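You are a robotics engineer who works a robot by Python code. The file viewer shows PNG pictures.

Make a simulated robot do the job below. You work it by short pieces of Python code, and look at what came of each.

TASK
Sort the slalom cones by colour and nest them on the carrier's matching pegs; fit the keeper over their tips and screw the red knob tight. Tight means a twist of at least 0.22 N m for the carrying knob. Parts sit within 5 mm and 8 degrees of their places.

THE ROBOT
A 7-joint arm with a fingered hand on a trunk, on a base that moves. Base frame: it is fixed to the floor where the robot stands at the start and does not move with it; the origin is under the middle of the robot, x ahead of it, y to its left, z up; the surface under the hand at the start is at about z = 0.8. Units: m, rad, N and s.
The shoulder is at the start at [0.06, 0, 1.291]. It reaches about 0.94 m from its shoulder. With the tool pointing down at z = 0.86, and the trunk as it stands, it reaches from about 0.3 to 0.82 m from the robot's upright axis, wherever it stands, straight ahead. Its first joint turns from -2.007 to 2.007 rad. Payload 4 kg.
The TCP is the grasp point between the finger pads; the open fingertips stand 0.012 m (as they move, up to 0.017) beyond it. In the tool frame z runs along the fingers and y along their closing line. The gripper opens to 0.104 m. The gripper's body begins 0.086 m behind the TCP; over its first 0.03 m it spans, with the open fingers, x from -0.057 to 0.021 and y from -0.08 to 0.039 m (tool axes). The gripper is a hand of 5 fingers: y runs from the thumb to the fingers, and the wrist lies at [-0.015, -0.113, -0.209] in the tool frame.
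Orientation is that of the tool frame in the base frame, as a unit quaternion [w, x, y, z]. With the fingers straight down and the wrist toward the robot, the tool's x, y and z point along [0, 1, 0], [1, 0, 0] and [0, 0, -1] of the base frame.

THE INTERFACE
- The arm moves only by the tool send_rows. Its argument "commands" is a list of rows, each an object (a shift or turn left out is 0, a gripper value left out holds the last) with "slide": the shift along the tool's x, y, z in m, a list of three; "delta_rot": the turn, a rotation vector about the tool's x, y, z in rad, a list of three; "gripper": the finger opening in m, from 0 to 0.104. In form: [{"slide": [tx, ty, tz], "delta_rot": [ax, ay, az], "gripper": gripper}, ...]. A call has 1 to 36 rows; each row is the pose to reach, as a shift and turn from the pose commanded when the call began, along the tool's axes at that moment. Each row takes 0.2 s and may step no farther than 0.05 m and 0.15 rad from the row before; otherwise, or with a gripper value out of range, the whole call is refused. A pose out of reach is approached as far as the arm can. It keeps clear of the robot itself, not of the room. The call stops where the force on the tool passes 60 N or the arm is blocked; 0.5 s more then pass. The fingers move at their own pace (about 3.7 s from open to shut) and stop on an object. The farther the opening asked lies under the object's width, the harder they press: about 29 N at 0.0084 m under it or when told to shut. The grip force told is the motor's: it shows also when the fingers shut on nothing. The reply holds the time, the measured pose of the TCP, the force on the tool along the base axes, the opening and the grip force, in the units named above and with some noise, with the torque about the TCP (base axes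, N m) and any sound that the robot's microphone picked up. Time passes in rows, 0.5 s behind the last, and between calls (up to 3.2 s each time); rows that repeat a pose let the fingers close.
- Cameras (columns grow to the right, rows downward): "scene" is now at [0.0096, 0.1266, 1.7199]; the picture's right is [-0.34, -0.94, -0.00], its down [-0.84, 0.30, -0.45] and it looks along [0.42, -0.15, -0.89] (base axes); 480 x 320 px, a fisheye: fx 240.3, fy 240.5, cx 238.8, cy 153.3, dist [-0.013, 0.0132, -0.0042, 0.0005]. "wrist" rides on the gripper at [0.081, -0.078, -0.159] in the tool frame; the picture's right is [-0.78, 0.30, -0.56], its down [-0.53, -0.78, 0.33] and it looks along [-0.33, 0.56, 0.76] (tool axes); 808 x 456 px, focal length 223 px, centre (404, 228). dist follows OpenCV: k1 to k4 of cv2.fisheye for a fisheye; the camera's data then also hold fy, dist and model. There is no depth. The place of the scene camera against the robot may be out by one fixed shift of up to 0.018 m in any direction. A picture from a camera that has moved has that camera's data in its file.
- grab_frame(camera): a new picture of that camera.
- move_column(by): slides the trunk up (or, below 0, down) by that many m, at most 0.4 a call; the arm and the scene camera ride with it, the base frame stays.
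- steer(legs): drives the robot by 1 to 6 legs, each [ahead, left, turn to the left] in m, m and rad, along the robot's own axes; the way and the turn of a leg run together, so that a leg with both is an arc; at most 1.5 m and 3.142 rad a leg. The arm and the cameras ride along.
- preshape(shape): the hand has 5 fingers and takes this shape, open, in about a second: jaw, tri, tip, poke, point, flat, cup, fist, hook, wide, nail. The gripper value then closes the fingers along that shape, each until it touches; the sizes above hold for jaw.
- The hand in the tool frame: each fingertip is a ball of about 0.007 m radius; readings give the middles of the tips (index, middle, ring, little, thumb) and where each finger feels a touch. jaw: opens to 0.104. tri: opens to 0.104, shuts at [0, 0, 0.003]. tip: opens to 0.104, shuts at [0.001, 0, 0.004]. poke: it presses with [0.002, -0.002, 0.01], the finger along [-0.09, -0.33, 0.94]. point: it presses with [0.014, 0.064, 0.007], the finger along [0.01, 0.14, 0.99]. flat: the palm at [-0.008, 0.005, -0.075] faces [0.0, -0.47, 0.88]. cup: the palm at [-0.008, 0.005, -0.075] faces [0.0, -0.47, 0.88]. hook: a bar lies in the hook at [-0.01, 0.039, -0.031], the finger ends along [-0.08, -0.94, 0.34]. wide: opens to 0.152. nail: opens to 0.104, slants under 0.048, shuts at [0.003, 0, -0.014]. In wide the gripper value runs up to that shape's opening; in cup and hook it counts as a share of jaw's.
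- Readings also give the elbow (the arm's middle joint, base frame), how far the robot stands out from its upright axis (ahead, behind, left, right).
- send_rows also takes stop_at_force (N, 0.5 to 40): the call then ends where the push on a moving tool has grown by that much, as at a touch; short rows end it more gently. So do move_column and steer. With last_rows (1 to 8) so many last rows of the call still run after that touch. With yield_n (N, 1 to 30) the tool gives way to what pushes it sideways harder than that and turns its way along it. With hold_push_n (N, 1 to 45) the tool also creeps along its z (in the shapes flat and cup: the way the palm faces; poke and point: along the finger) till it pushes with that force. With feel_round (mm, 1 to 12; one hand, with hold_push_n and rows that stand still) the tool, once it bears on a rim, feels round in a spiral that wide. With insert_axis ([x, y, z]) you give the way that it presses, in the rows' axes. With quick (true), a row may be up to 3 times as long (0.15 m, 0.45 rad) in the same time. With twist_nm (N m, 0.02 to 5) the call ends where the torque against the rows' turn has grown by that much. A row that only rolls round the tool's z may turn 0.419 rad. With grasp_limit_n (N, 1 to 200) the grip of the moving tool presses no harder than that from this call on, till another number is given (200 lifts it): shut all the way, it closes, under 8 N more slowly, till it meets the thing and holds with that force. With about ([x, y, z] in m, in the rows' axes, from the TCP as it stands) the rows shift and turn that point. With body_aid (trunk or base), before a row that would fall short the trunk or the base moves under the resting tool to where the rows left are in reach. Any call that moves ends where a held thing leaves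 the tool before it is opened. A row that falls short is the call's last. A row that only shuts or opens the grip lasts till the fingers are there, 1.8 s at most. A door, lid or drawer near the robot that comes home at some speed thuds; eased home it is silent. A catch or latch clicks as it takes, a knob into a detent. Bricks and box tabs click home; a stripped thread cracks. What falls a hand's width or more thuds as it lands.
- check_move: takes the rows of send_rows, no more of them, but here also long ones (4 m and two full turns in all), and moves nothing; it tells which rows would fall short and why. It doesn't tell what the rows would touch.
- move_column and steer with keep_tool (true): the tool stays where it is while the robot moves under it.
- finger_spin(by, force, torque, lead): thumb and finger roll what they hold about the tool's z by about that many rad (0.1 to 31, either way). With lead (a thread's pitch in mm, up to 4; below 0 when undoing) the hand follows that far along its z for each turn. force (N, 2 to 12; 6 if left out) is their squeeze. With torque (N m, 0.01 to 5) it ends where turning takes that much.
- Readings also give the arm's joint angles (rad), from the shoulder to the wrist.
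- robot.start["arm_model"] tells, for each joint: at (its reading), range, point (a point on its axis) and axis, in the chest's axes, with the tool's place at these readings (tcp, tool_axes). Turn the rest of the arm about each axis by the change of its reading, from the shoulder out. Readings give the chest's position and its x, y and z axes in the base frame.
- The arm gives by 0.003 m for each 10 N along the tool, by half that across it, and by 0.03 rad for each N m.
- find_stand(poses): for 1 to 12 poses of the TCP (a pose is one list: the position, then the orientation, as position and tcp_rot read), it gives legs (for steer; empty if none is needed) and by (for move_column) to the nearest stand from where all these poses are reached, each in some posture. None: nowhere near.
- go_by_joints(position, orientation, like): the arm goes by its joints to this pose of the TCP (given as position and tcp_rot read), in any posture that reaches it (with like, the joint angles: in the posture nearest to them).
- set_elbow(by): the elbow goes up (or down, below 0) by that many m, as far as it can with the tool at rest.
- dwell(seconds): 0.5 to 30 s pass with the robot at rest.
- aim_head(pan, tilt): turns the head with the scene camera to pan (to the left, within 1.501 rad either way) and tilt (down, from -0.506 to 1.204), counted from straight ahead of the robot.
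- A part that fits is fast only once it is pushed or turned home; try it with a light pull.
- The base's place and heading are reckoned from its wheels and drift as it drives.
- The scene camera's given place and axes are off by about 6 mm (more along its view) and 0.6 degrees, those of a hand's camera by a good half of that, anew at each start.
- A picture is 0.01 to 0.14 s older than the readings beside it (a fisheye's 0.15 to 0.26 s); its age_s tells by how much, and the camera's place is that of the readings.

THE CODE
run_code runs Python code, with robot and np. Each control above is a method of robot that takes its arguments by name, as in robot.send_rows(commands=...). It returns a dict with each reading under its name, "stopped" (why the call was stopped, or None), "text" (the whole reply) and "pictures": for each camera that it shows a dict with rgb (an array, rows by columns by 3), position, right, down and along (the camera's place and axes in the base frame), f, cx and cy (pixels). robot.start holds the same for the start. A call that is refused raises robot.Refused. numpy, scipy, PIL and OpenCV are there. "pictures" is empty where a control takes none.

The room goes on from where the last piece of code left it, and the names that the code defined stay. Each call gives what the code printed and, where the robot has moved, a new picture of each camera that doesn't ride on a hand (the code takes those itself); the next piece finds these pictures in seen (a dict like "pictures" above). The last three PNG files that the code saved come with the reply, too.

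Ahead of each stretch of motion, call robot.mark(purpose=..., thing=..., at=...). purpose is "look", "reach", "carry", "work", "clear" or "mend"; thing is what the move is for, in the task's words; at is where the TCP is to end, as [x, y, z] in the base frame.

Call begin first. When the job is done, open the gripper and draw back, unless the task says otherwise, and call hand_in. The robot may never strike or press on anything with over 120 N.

Request:
begin()

```text
The code runs in /workdir/runs/start0.
time_s: 0.0
position: [0.2833, -0.351, 1.1324]
tcp_rot: [0.0, 0.707, 0.707, 0.0]
force: [-0.2, 0.9, 0.1]
wrist_torque: [-0.01, -0.04, 0.01]
width: 0.1038
finger_force: 0.0
shape: jaw
fingertips: [[0.0055, 0.059, 0.003], [-0.0111, 0.0591, 0.0045], [-0.0283, 0.0592, -0.0001], [-0.0433, 0.0563, -0.019], [-0.0004, -0.0587, 0.0016]]
joint angles: [1.803, 0.531, 0.635, 1.979, 0.574, 0.59, -1.73]
elbow: [0.0183, -0.1719, 1.5915]
trunk travel left (down, up): [-0.871, 0.119]
robot x, y, heading: [-0.0018, -0.0023, -0.002]
stands out: [0.36, 0.276, 0.276, 0.418]
chest position: [0.0007, -0.0004, 1.2909]
chest axes: [[1.0, 0.0, -0.0002], [0.0, 1.0, 0.0007], [0.0002, -0.0007, 1.0]]
head pan, tilt: [-0.347, 1.103]
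at 0 s; pictures: scene
```

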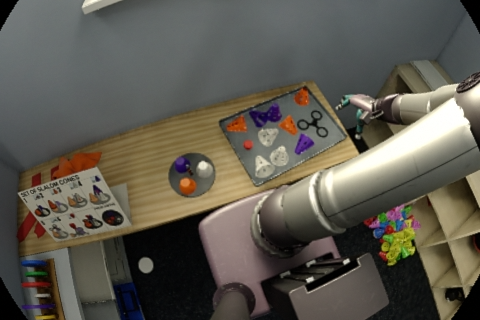

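```python
import numpy as np, cv2
from PIL import Image
print(robot.start.keys())
for k,v in robot.start.items():
    if k not in('pictures','text'): print(k,v)
p=robot.start['pictures']['scene']
print({k:(v if k!='rgb' else v.shape) for k,v in p.items()})
im=Image.fromarray(p['rgb']); im.resize((1440,960),Image.LANCZOS).save('s0.png')
r=robot.grab_frame(camera='wrist')
w=r['pictures']['wrist']
print({k:(v if k!='rgb' else v.shape) for k,v in w.items()})
Image.fromarray(w['rgb']).resize((1616,912),Image.LANCZOS).save('w0.png')
```

```text
dict_keys(['stopped', 'text', 'time_s', 'position', 'tcp_rot', 'force', 'wrist_torque', 'width', 'finger_force', 'shape', 'fingertips', 'joint angles', 'elbow', 'trunk travel left (down, up)', 'robot x, y, heading', 'stands out', 'chest position', 'chest axes', 'head pan, tilt', 'pictures', 'arm_model'])
stopped None
time_s 0.0
position [0.2833, -0.351, 1.1324]
tcp_rot [0.0, 0.707, 0.707, 0.0]
force [-0.2, 0.9, 0.1]
wrist_torque [-0.01, -0.04, 0.01]
width 0.1038
finger_force 0.0
shape jaw
fingertips [[0.0055, 0.059, 0.003], [-0.0111, 0.0591, 0.0045], [-0.0283, 0.0592, -0.0001], [-0.0433, 0.0563, -0.019], [-0.0004, -0.0587, 0.0016]]
joint angles [1.803, 0.531, 0.635, 1.979, 0.574, 0.59, -1.73]
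elbow [0.0183, -0.1719, 1.5915]
trunk travel left (down, up) [-0.871, 0.119]
robot x, y, heading [-0.0018, -0.0023, -0.002]
stands out [0.36, 0.276, 0.276, 0.418]
chest position [0.0007, -0.0004, 1.2909]
chest axes [[1.0, 0.0, -0.0002], [0.0, 1.0, 0.0007], [0.0002, -0.0007, 1.0]]
head pan, tilt [-0.347, 1.103]
arm_model {'at': [1.8024, 0.5311, 0.63495, 1.97938, 0.57509, 0.58957, -1.73032], 'range': [[-1.95477, 1.95477], [-0.31416, 2.70526], [-2.56563, 2.56563], [0.03491, 2.6529], [-2.86234, 2.86234], [-2.00713, 2.00713], [-3.00197, 3.00197]], 'point': [[0.0598, 0.0008, -0.0999], [0.0597, 0.0009, 0.0001], [0.0475, -0.0508, 0.0907], [0.019, -0.1715, 0.302], [0.0671, -0.233, 0.2218], [0.1695, -0.3638, 0.0513], [0.2116, -0.3639, -0.0046]], 'axis': [[0.0002, -0.0007, -1.0], [0.9733, -0.2295, 0.0003], [-0.1164, -0.4924, 0.8625], [0.9009, 0.3132, 0.3004], [0.4299, -0.5496, -0.7164], [0.7883, -0.1584, 0.5946], [0.6021, -0.0007, -0.7984]], 'slides': [False, False, False, False, False, False, False], 'tcp': [0.283, -0.349, -0.1579], 'tool_axes': [[0.0001, 1.0, -0.0008], [1.0, -0.0001, 0.0004], [0.0004, -0.0008, -1.0]]}
{'position': array([0.0096, 0.1266, 1.7199]), 'right': array([-3.403e-01, -9.403e-01, -6.000e-04]), 'down': array([-0.8394,  0.304 , -0.4506]), 'along': array([ 0.4239, -0.1529, -0.8927]), 'f': 240.3, 'cx': 238.8, 'cy': 153.3, 'fy': 240.5, 'dist': array([-0.013 ,  0.0132, -0.0042,  0.0005]), 'model': 'fisheye', 'age_s': 0.199, 'rgb': (320, 480, 3)}
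{'position': array([ 0.2048, -0.2696,  1.2916]), 'right': array([ 0.2958, -0.7764,  0.5565]), 'down': array([-0.7778, -0.534 , -0.3316]), 'along': array([ 0.5546, -0.3347, -0.7617]), 'f': 223.0, 'cx': 404.0, 'cy': 228.0, 'age_s': 0.121, 'rgb': (456, 808, 3)}
at 0 s; pictures: s0.png, w0.png
```

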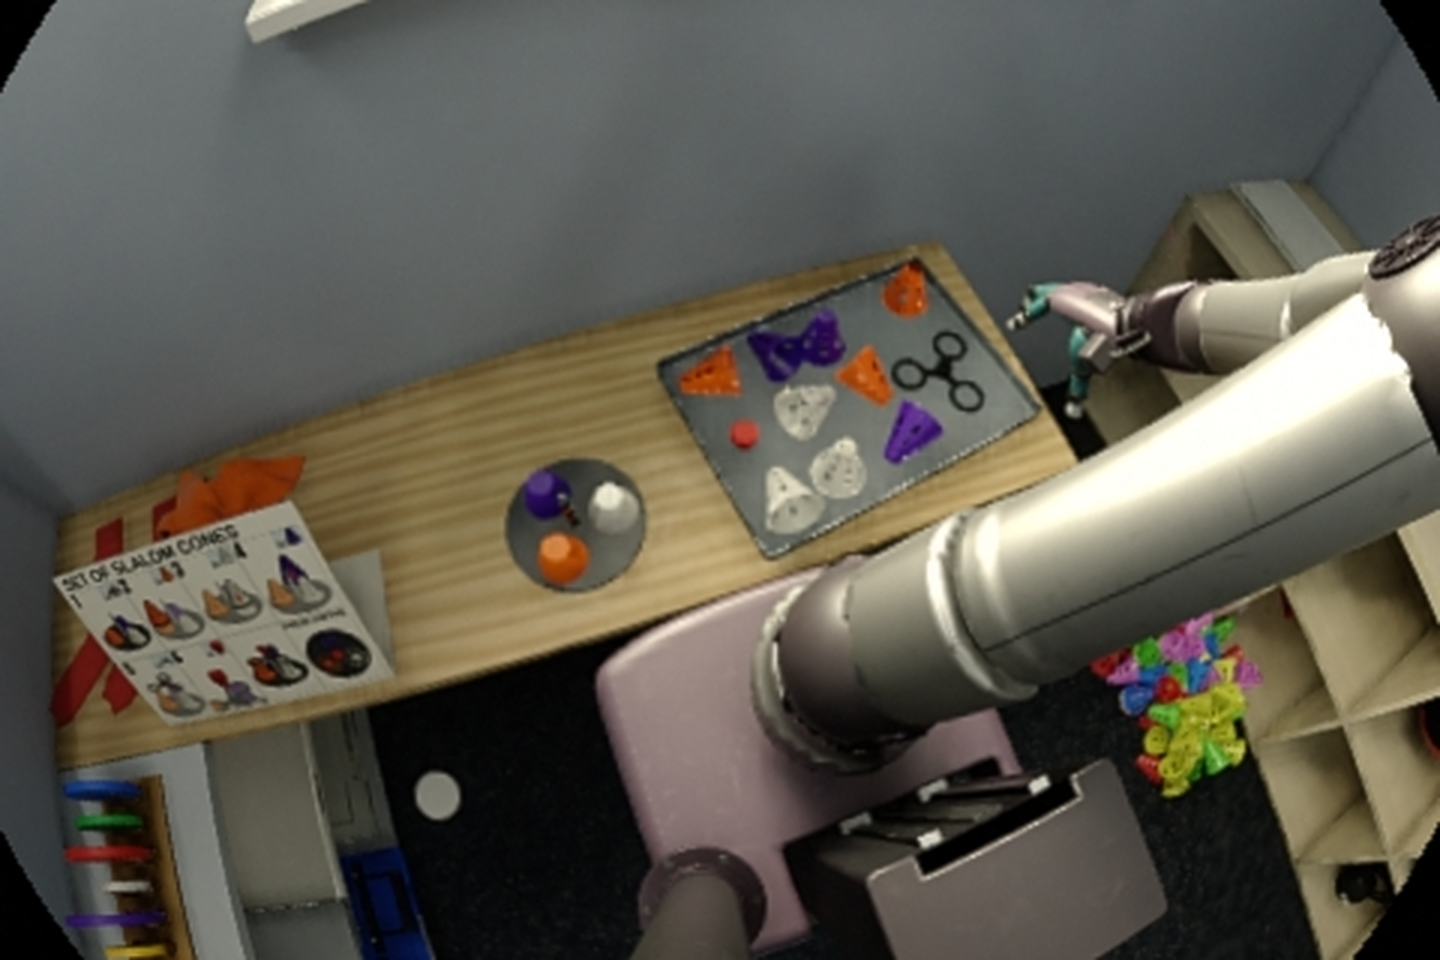

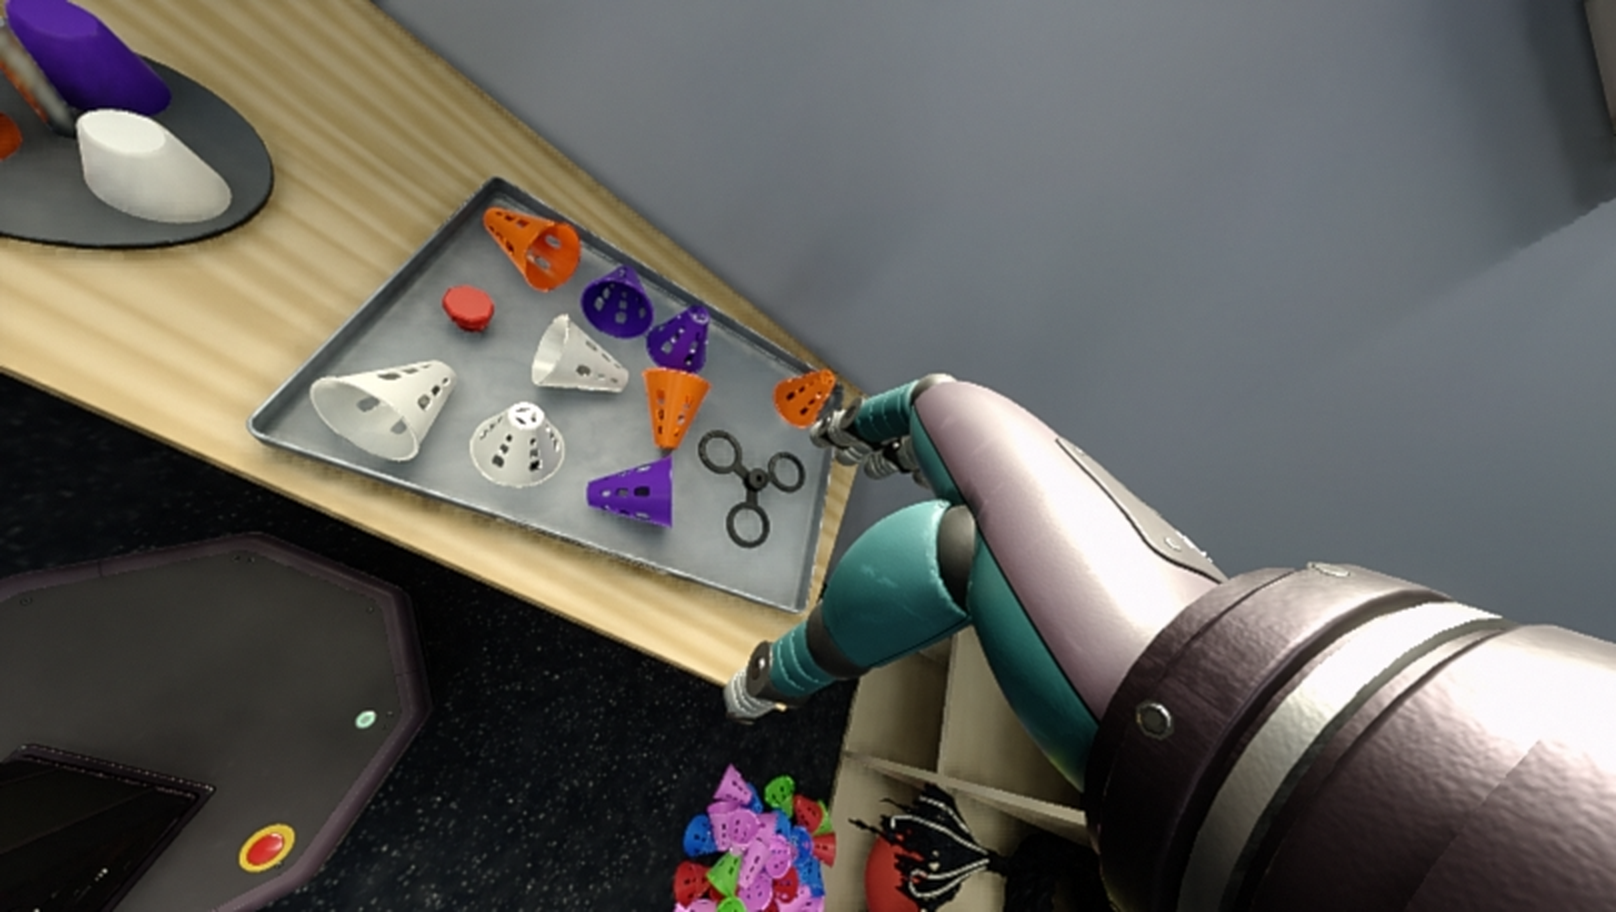

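```python
def grab(cam,n=1):
    ims=[]
    for i in range(n):
        r=robot.grab_frame(camera=cam); p=r['pictures'][cam]; ims.append(p['rgb'].astype(np.float32))
    p=dict(p); p['rgb']=np.clip(np.mean(ims,0),0,255).astype(np.uint8); p['r']={k:v for k,v in r.items() if k!='pictures'}
    return p
def crop(p,box,s,name=None,grid=0):
    a=p['rgb'] if isinstance(p,dict) else p
    x0,y0,x1,y1=box
    im=cv2.resize(a[y0:y1,x0:x1],None,fx=s,fy=s,interpolation=cv2.INTER_CUBIC)
    im=np.ascontiguousarray(im)
    if grid:
        for x in range((x0//grid+1)*grid,x1,grid):
            X=int((x-x0+.5)*s); cv2.line(im,(X,0),(X,8),(255,255,0),1); cv2.putText(im,str(x),(X-10,20),0,0.4,(255,255,0),1)
        for y in range((y0//grid+1)*grid,y1,grid):
            Y=int((y-y0+.5)*s); cv2.line(im,(0,Y),(8,Y),(255,255,0),1); cv2.putText(im,str(y),(10,Y+4),0,0.4,(255,255,0),1)
    if name: Image.fromarray(im).save(name)
    return im
S0=grab('scene',8); W0=grab('wrist',8)
print(S0['r'])
crop(S0,(10,155,150,250),10,'a.png',10)
crop(W0,(110,80,440,320),5,'b.png',20)
crop(S0,(160,75,360,210),8,'c.png',10)
```

```text
{'stopped': None, 'text': 'taken', 'taken': ''}
at 0 s; pictures: a.png, b.png, c.png
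```

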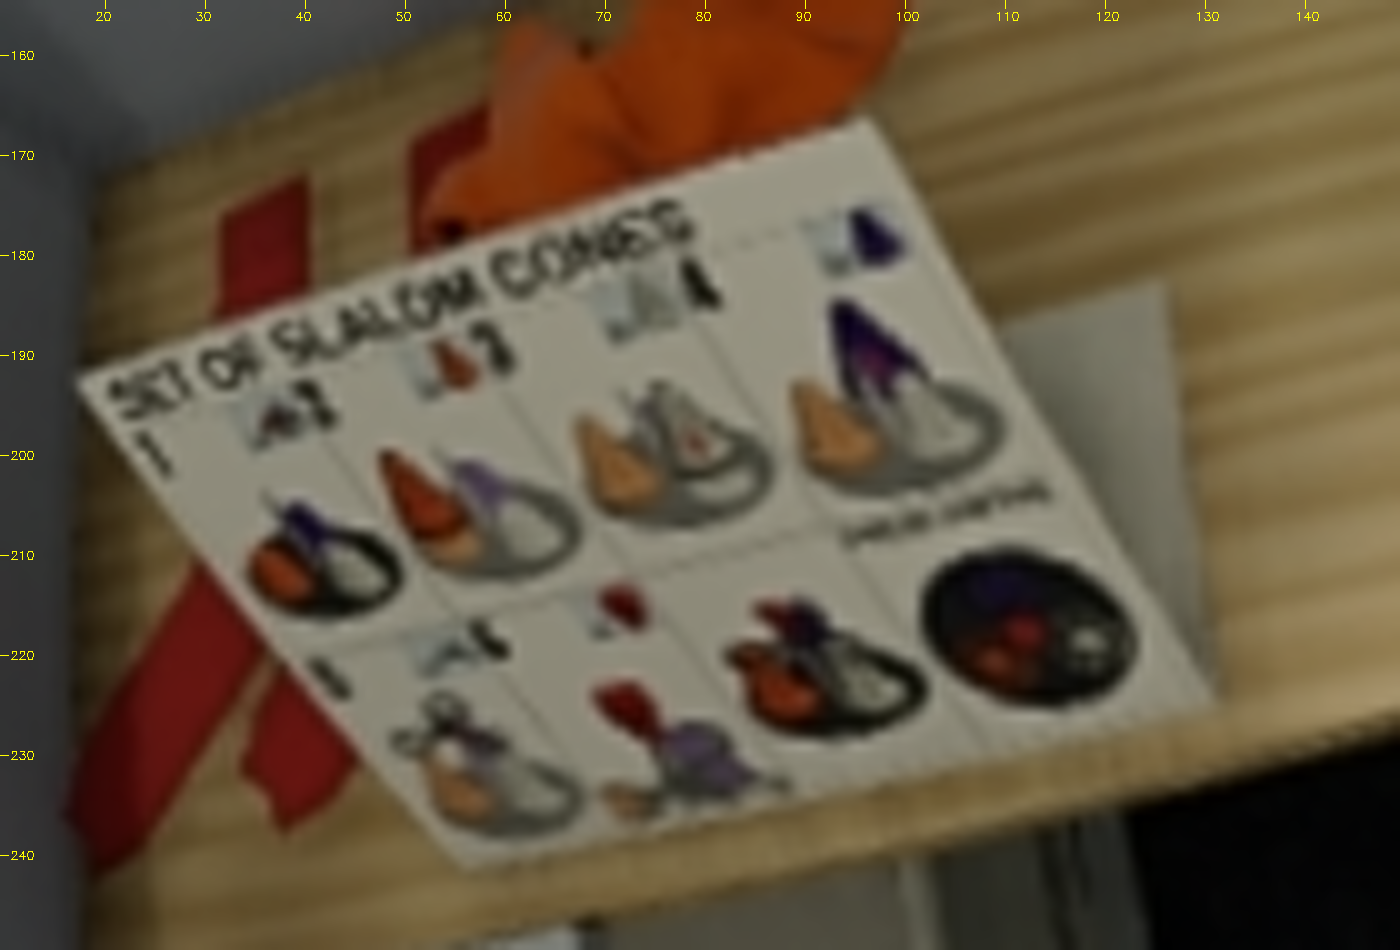

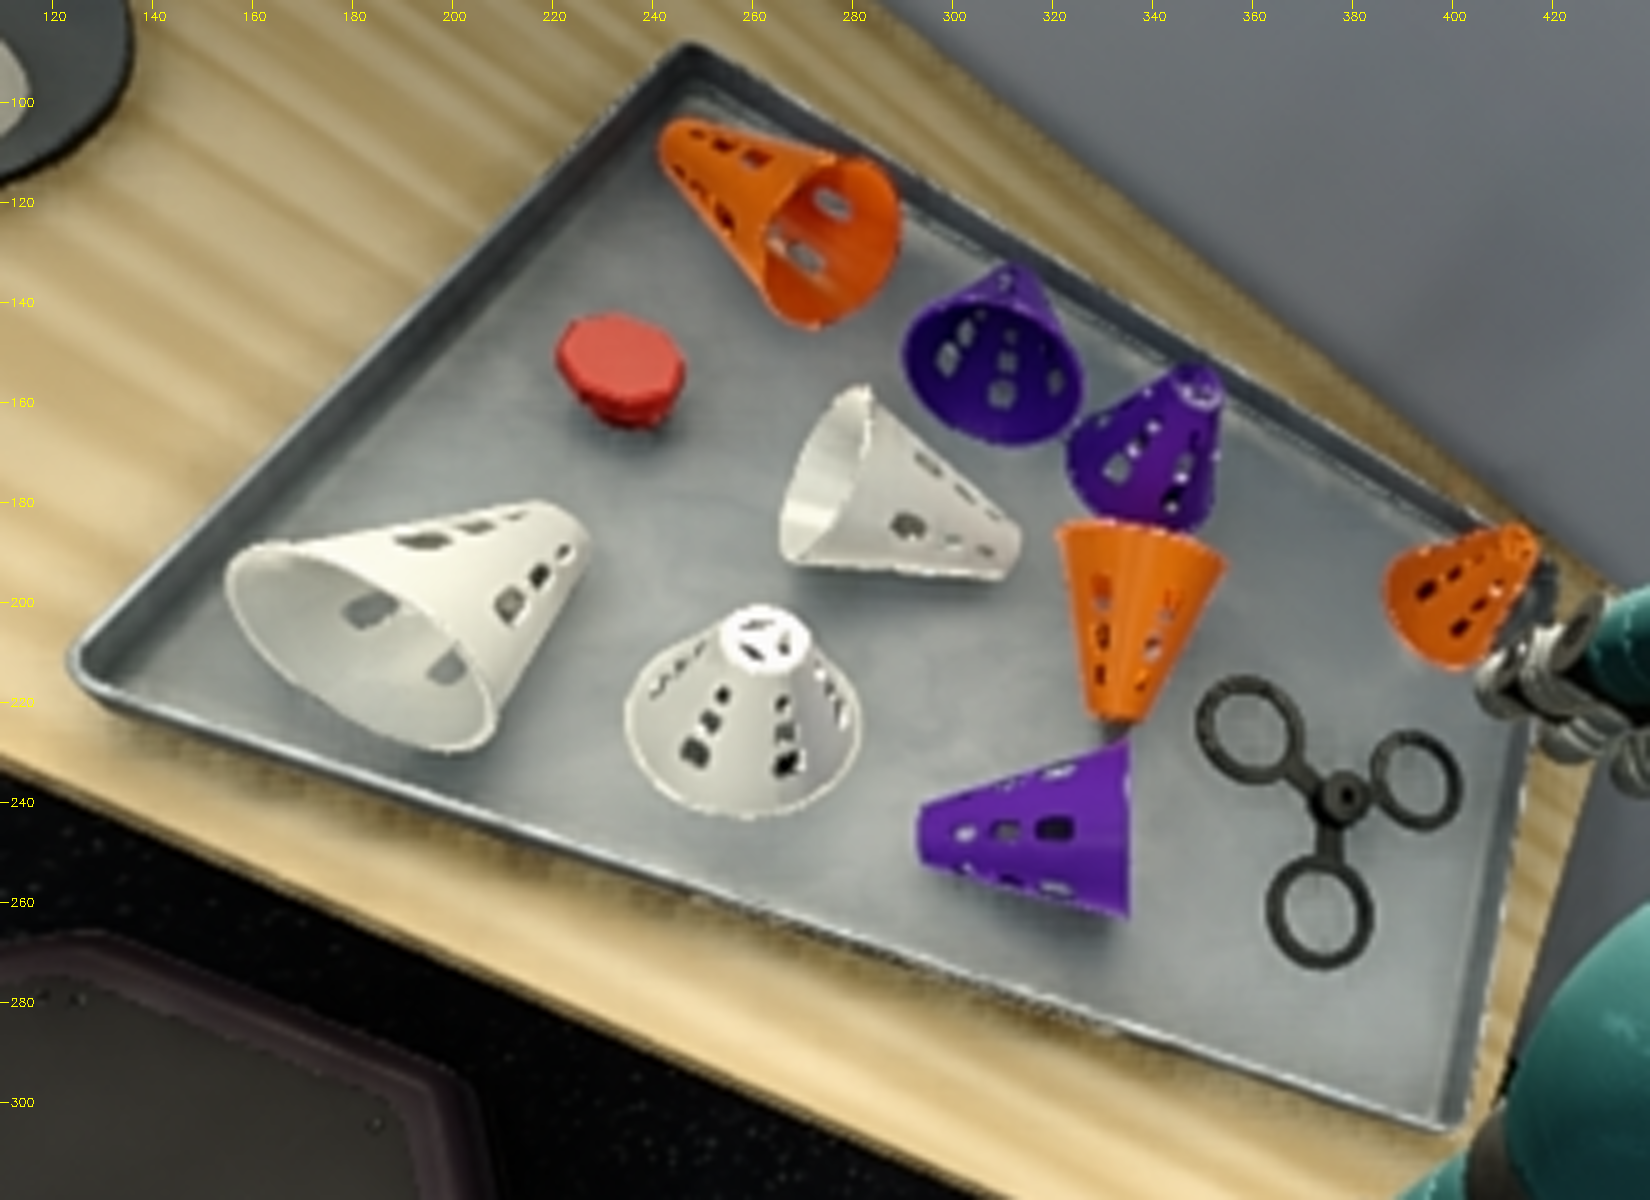

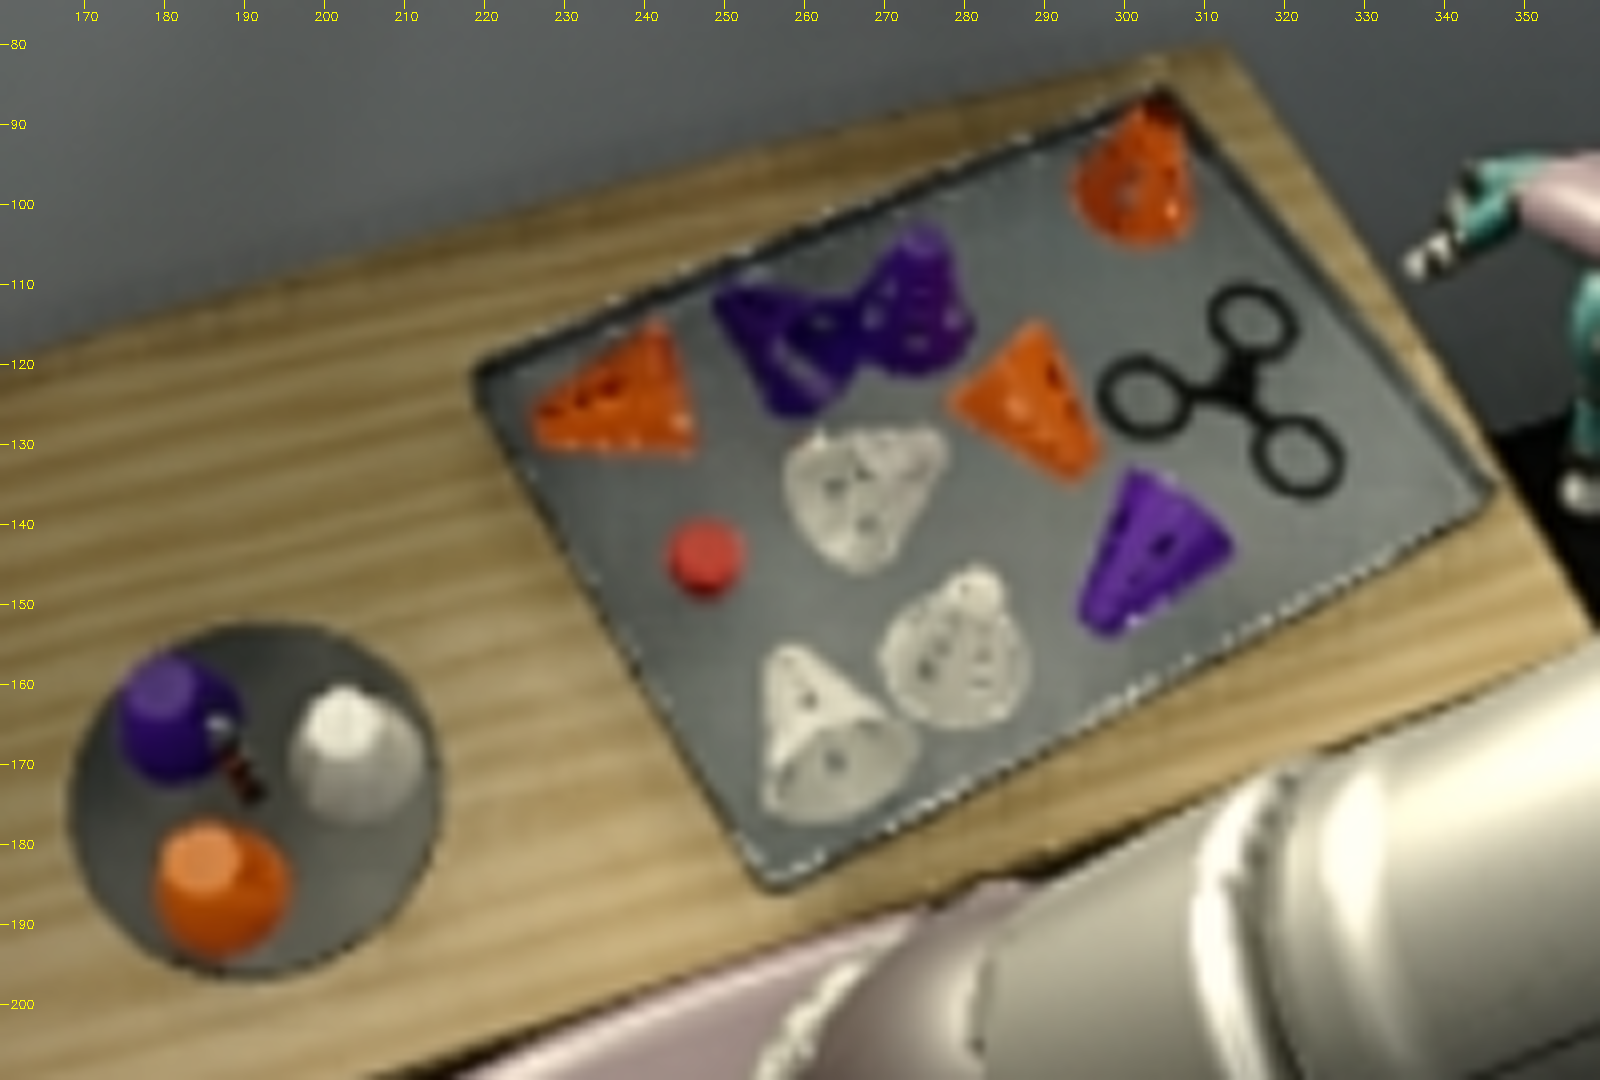

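```python
from scipy.spatial.transform import Rotation as Rot, Slerp
from scipy.optimize import least_squares, minimize
np.set_printoptions(precision=4,suppress=True,linewidth=160)
def camR(p): return np.array([p['right'],p['down'],p['along']],float)
def proj(p,X):
    X=np.atleast_2d(X); c=(X-np.array(p['position']))@camR(p).T
    if p.get('model')=='fisheye':
        r=np.hypot(c[:,0],c[:,1]); th=np.arctan2(r,c[:,2]); k=p['dist']
        td=th*(1+k[0]*th**2+k[1]*th**4+k[2]*th**6+k[3]*th**8); s=td/np.maximum(r,1e-9)
        return np.c_[p['f']*c[:,0]*s+p['cx'],p['fy']*c[:,1]*s+p['cy']]
    return np.c_[p['f']*c[:,0]/c[:,2]+p['cx']-0.5,p['f']*c[:,1]/c[:,2]+p['cy']-0.5]
def ray(p,u,v):
    if p.get('model')=='fisheye':
        x=(u-p['cx'])/p['f']; y=(v-p['cy'])/p['fy']; td=np.hypot(x,y); th=td; k=p['dist']
        for i in range(20): th=td/(1+k[0]*th**2+k[1]*th**4+k[2]*th**6+k[3]*th**8)
        d=np.array([x/td*np.sin(th),y/td*np.sin(th),np.cos(th)])
    else:
        d=np.array([(u+.5-p['cx'])/p['f'],(v+.5-p['cy'])/p['f'],1]); d/=np.linalg.norm(d)
    return np.array(p['position'],float),d@camR(p)
def onz(p,u,v,z):
    o,d=ray(p,u,v); return o+d*(z-o[2])/d[2]
def tri(obs):
    A=np.zeros((3,3));b=np.zeros(3)
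    for p,u,v in obs:
        o,d=ray(p,u,v); M=np.eye(3)-np.outer(d,d); A+=M; b+=M@o
    X=np.linalg.solve(A,b)
    return X,[np.round(proj(p,X)[0]-[u,v],1) for p,u,v in obs]
wb=lambda X,Y:(W0,110+X/5-.5,80+Y/5-.5)
sc=lambda X,Y:(S0,160+X/8-.5,75+Y/8-.5)
pts={'trayFL':((690,42),(472,372)),'trayNL':((70,665),(775,892)),'trayNR':((1455,1135),(1497,495)),'knob':((620,358),(705,553)),'Wtip':((765,638),(975,592)),'Ptip':((1198,388),(922,240)),'Otip':((1517,542),(1160,115)),
'ringA':((1248,730),(1145,398)),'ringB':((1415,780),(1252,323)),'ringC':((1320,912),(1298,457)),'hub':((1345,796),(1235,388))}
for k,(a,b) in pts.items(): print(k,*tri([wb(*a),sc(*b)]))
print('white peg',*tri([(W0,122/2,131/2),sc(343,722)]))
print('purple peg',*tri([(W0,52/2,15/2),sc(160,688)]))
crop(W0,(0,0,160,135),8,'a.png',10)
```

```text
trayFL [0.6239 0.0029 0.8181] [array([-0. , -0.1]), array([0., 0.])]
trayNL [ 0.2813 -0.0449  0.8126] [array([-1. ,  1.1]), array([-0.2, -0.4])]
trayNR [ 0.3634 -0.5649  0.7799] [array([-0.3, -0.1]), array([ 0.2, -0.1])]
knob [ 0.4646 -0.0778  0.8249] [array([ 0.1, -0.3]), array([0.1, 0.1])]
Wtip [ 0.3761 -0.1893  0.868 ] [array([-0.2,  0.1]), array([ 0. , -0.1])]
Ptip [ 0.5912 -0.2568  0.8697] [array([-0.3,  0.1]), array([ 0.1, -0.2])]
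Otip [ 0.6248 -0.4311  0.8851] [array([-0.7,  0.1]), array([ 0.2, -0.3])]
ringA [ 0.4911 -0.3692  0.7953] [array([-0.3,  0.1]), array([ 0.1, -0.1])]
ringB [ 0.5211 -0.4642  0.7938] [array([-0.6,  0.3]), array([ 0.1, -0.4])]
ringC [ 0.4289 -0.4474  0.7848] [array([-0.4,  0.3]), array([ 0. , -0.3])]
hub [ 0.4842 -0.4294  0.7952] [array([-1.4,  1.2]), array([ 0., -1.])]
white peg [0.4214 0.1317 0.8497] [array([ 1.2, -1.4]), array([0.2, 0.6])]
purple peg [0.472  0.2164 0.8487] [array([ 1.3, -1.3]), array([0.2, 0.6])]
at 0 s; pictures: a.png
```

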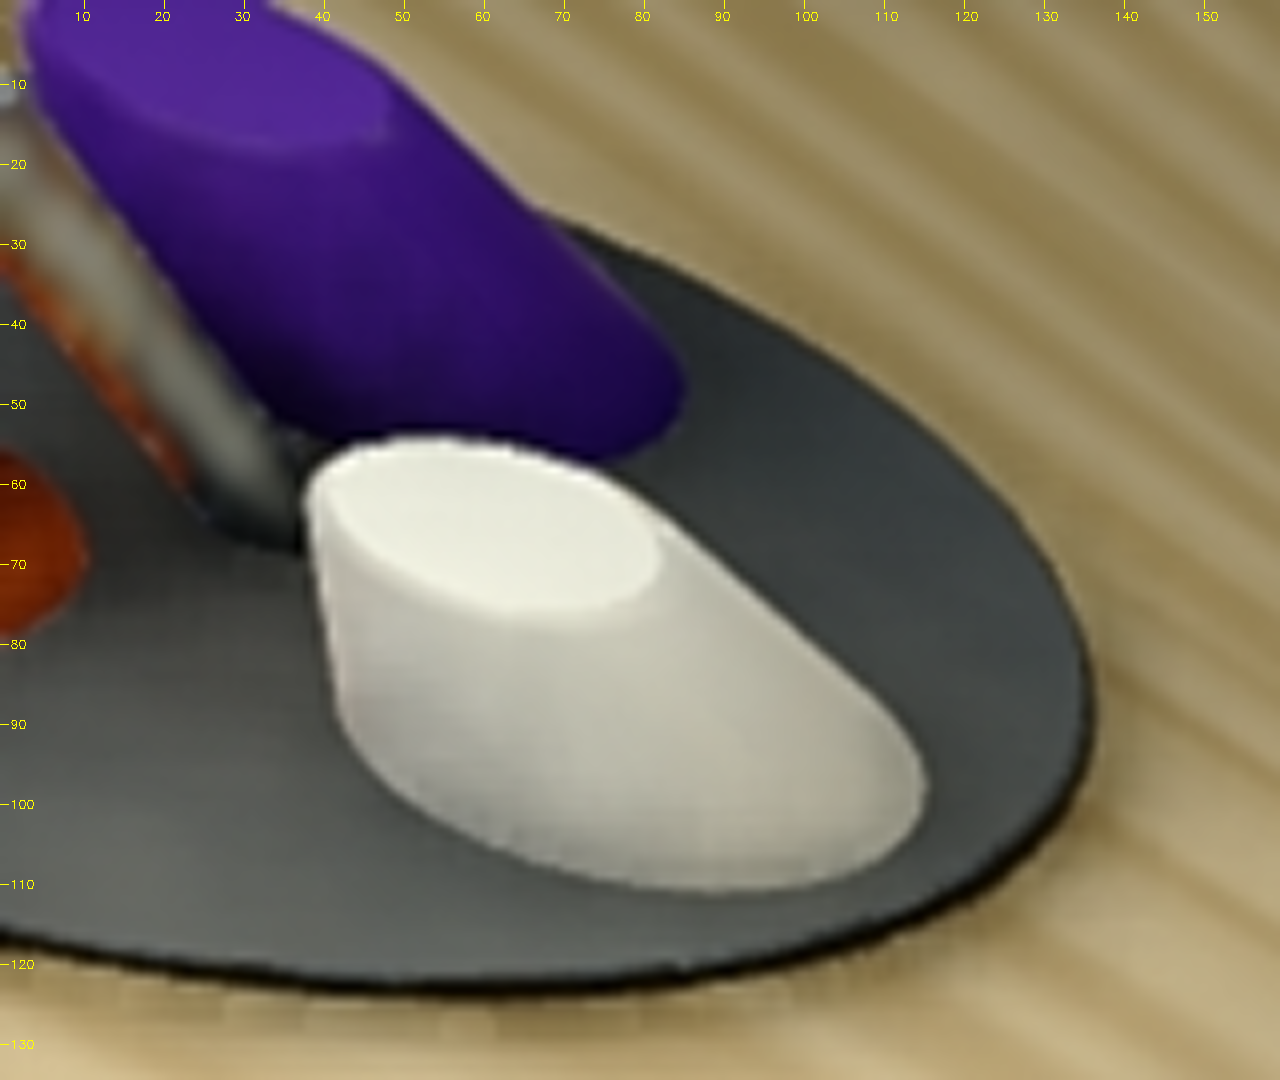

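```python
from scipy.ndimage import map_coordinates, gaussian_filter
from scipy.spatial import ConvexHull
def q2R(q): return Rot.from_quat([q[1],q[2],q[3],q[0]]).as_matrix()
def R2q(R):
    q=Rot.from_matrix(R).as_quat(); return [float(q[3]),float(q[0]),float(q[1]),float(q[2])]
def unit(v): v=np.array(v,float); return v/np.linalg.norm(v)
def corr(p,c):
    # c: 6 params in camera frame (shift, rotvec)
    q=dict(p); Rc=camR(p); q['position']=np.array(p['position'])+c[:3]@Rc
    Rn=Rot.from_rotvec(c[3:6]).as_matrix().T@Rc
    q['right'],q['down'],q['along']=Rn
    return q
def circle(c,a,r,n=72,ang=None):
    a=unit(a); e=np.cross(a,[0.31,0.52,0.1]); e=unit(e); f=np.cross(a,e)
    t=np.linspace(0,2*np.pi,n,endpoint=False) if ang is None else ang
    return np.array(c)+r*(np.outer(np.cos(t),e)+np.outer(np.sin(t),f))
def cone_sil(p,b,a,dims):
    R,r,H=dims
    P=proj(p,np.vstack([circle(b,a,R),circle(np.array(b)+H*np.array(a),a,r,36)]))
    return P[ConvexHull(P).vertices]
def sdist(poly,Q):
    # signed distance to convex ccw polygon (max over edges)
    E=np.roll(poly,-1,0)-poly; L=np.linalg.norm(E,axis=1); N=np.c_[E[:,1],-E[:,0]]/L[:,None]
    return (Q@N.T-(poly*N).sum(1)).max(1)
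def sample_poly(poly,step):
    E=np.roll(poly,-1,0)-poly; L=np.linalg.norm(E,axis=1); N=np.c_[E[:,1],-E[:,0]]/L[:,None]
    cs=np.r_[0,np.cumsum(L)]; s=np.arange(0,cs[-1],step); i=np.searchsorted(cs,s,'right')-1
    return poly[i]+E[i]*((s-cs[i])/L[i])[:,None],N[i]
def colmask(rgb,col):
    a=rgb.astype(float); r,g,b=a[...,0],a[...,1],a[...,2]; s=r+g+b+1
    if col=='O': return (r/s>0.52)&(b/s<0.18)&(r>70)
    if col=='P': return (b/s>0.44)&(g/s<0.24)&(b>35)
    if col=='W': return (np.minimum(np.minimum(r,g),b)>105)&(r>=b+2)&(r-b<0.19*r)&(abs(r-g)<0.065*r)
    if col=='R': return (r/s>0.5)&(r>60)&(abs(g-b)<0.12*r)
    if col=='K': return s<230
def edges(p,poly,col,rng=4,step=2.0,minc=14):
    img=p['rgb'].astype(float); Hh,Ww=img.shape[:2]
    P,N=sample_poly(poly,step); t=np.arange(-rng-2.5,rng+2.51,0.25); out=[]
    for q,n in zip(P,N):
        X=q+np.outer(t,n)
        if X[:,0].min()<0 or X[:,1].min()<0 or X[:,0].max()>Ww-1 or X[:,1].max()>Hh-1: continue
        v=np.stack([map_coordinates(img[...,k],[X[:,1],X[:,0]],order=1) for k in range(3)],1)
        m=colmask(v,col); g=np.linalg.norm(v[4:]-v[:-4],axis=1); g=np.r_[0,0,g,0,0]
        ok=np.zeros(len(t),bool); ok[8:-8]=m[:-16]&~m[16:]
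        pk=np.zeros(len(t),bool); pk[1:-1]=(g[1:-1]>=g[:-2])&(g[1:-1]>=g[2:])
        gg=g*ok*pk
        if gg.max()<minc: continue
        i=gg.argmax(); w=g[i-4:i+5]**2; out.append(q+n*(w@t[i-4:i+5])/w.sum())
    return np.array(out).reshape(-1,2)
def cone_pose(par,dims,z0):
    R,r,H=dims
    if len(par)==2: return np.array([par[0],par[1],z0]),np.array([0,0,1.])
    al=np.arctan2(R-r,H); h=par[2]
    return np.array([par[0],par[1],z0+R*np.cos(al)]),np.array([np.cos(h)*np.cos(al),np.sin(h)*np.cos(al),-np.sin(al)])
def show(p,box,s,name,polys=[],pts=[],grid=20,lines=[]):
    im=crop(p,box,s,None,grid); f=lambda P:np.round(((np.array(P)-box[:2]+.5)*s-.5)*16).astype(np.int32)
    for P in polys: cv2.polylines(im,[f(P)],True,(0,255,0),1,cv2.LINE_AA,4)
    for P in lines: cv2.polylines(im,[f(P)],False,(0,255,255),1,cv2.LINE_AA,4)
    for P in pts:
        for q in np.atleast_2d(P):
            if len(q): cv2.circle(im,tuple(int(x) for x in f(q)),28,(255,0,255),-1,cv2.LINE_AA,4)
    Image.fromarray(im).save(name)
dims=np.array([0.039,0.012,0.08]); z0=0.80
init={'O1':((832,240),(685,145)),'O2':((1140,550),(1115,715)),'P1':((993,368),(1012,285)),'P3':((1130,830),(922,835)),'W1':((362,648),(550,535)),'W2':((825,475),(1008,552))}
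cones={}
for k,(b,t) in init.items():
    B=onz(*wb(*b),z0+0.037); T=onz(*wb(*t),z0+0.0115); cones[k]=np.array([B[0],B[1],np.arctan2(T[1]-B[1],T[0]-B[0])]); print(k,B,T,np.linalg.norm(T-B),np.degrees(cones[k][2]))
for k,t in {'W3':(765,638),'P2':(1198,388),'O3':(1517,542)}.items(): cones[k]=onz(*wb(*t),z0+0.08)[:2]
print(cones)
show(W0,(110,80,440,320),5,'b.png',[cone_sil(W0,*cone_pose(v,dims,z0),dims) for v in cones.values()])
show(S0,(160,75,360,210),8,'c.png',[cone_sil(S0,*cone_pose(v,dims,z0),dims) for v in cones.values()])
```

```text
O1 [ 0.5631 -0.0993  0.837 ] [ 0.5791 -0.0253  0.8115] 0.07983401188511229 77.77102977866744
O2 [ 0.5181 -0.2769  0.837 ] [ 0.4511 -0.3085  0.8115] 0.07839812650445019 -154.7202000969563
P1 [ 0.5563 -0.1798  0.837 ] [ 0.6262 -0.1561  0.8115] 0.07809293411064727 18.7431572620904
P3 [ 0.3953 -0.3365  0.837 ] [ 0.3596 -0.269   0.8115] 0.0805560628249668 117.87206687993371
W1 [ 0.3195 -0.0998  0.837 ] [ 0.3925 -0.1023  0.8115] 0.07738212305181673 -2.0041209453736584
W2 [ 0.4619 -0.1604  0.837 ] [ 0.4936 -0.2301  0.8115] 0.08066517761406408 -65.59354733456074
{'O1': array([ 0.5631, -0.0993,  1.3574]), 'O2': array([ 0.5181, -0.2769, -2.7004]), 'P1': array([ 0.5563, -0.1798,  0.3271]), 'P3': array([ 0.3953, -0.3365,  2.0573]), 'W1': array([ 0.3195, -0.0998, -0.035 ]), 'W2': array([ 0.4619, -0.1604, -1.1448]), 'W3': array([ 0.3715, -0.1917]), 'P2': array([ 0.5828, -0.2575]), 'O3': array([ 0.6321, -0.4348])}
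at 0 s; pictures: b.png, c.png
```

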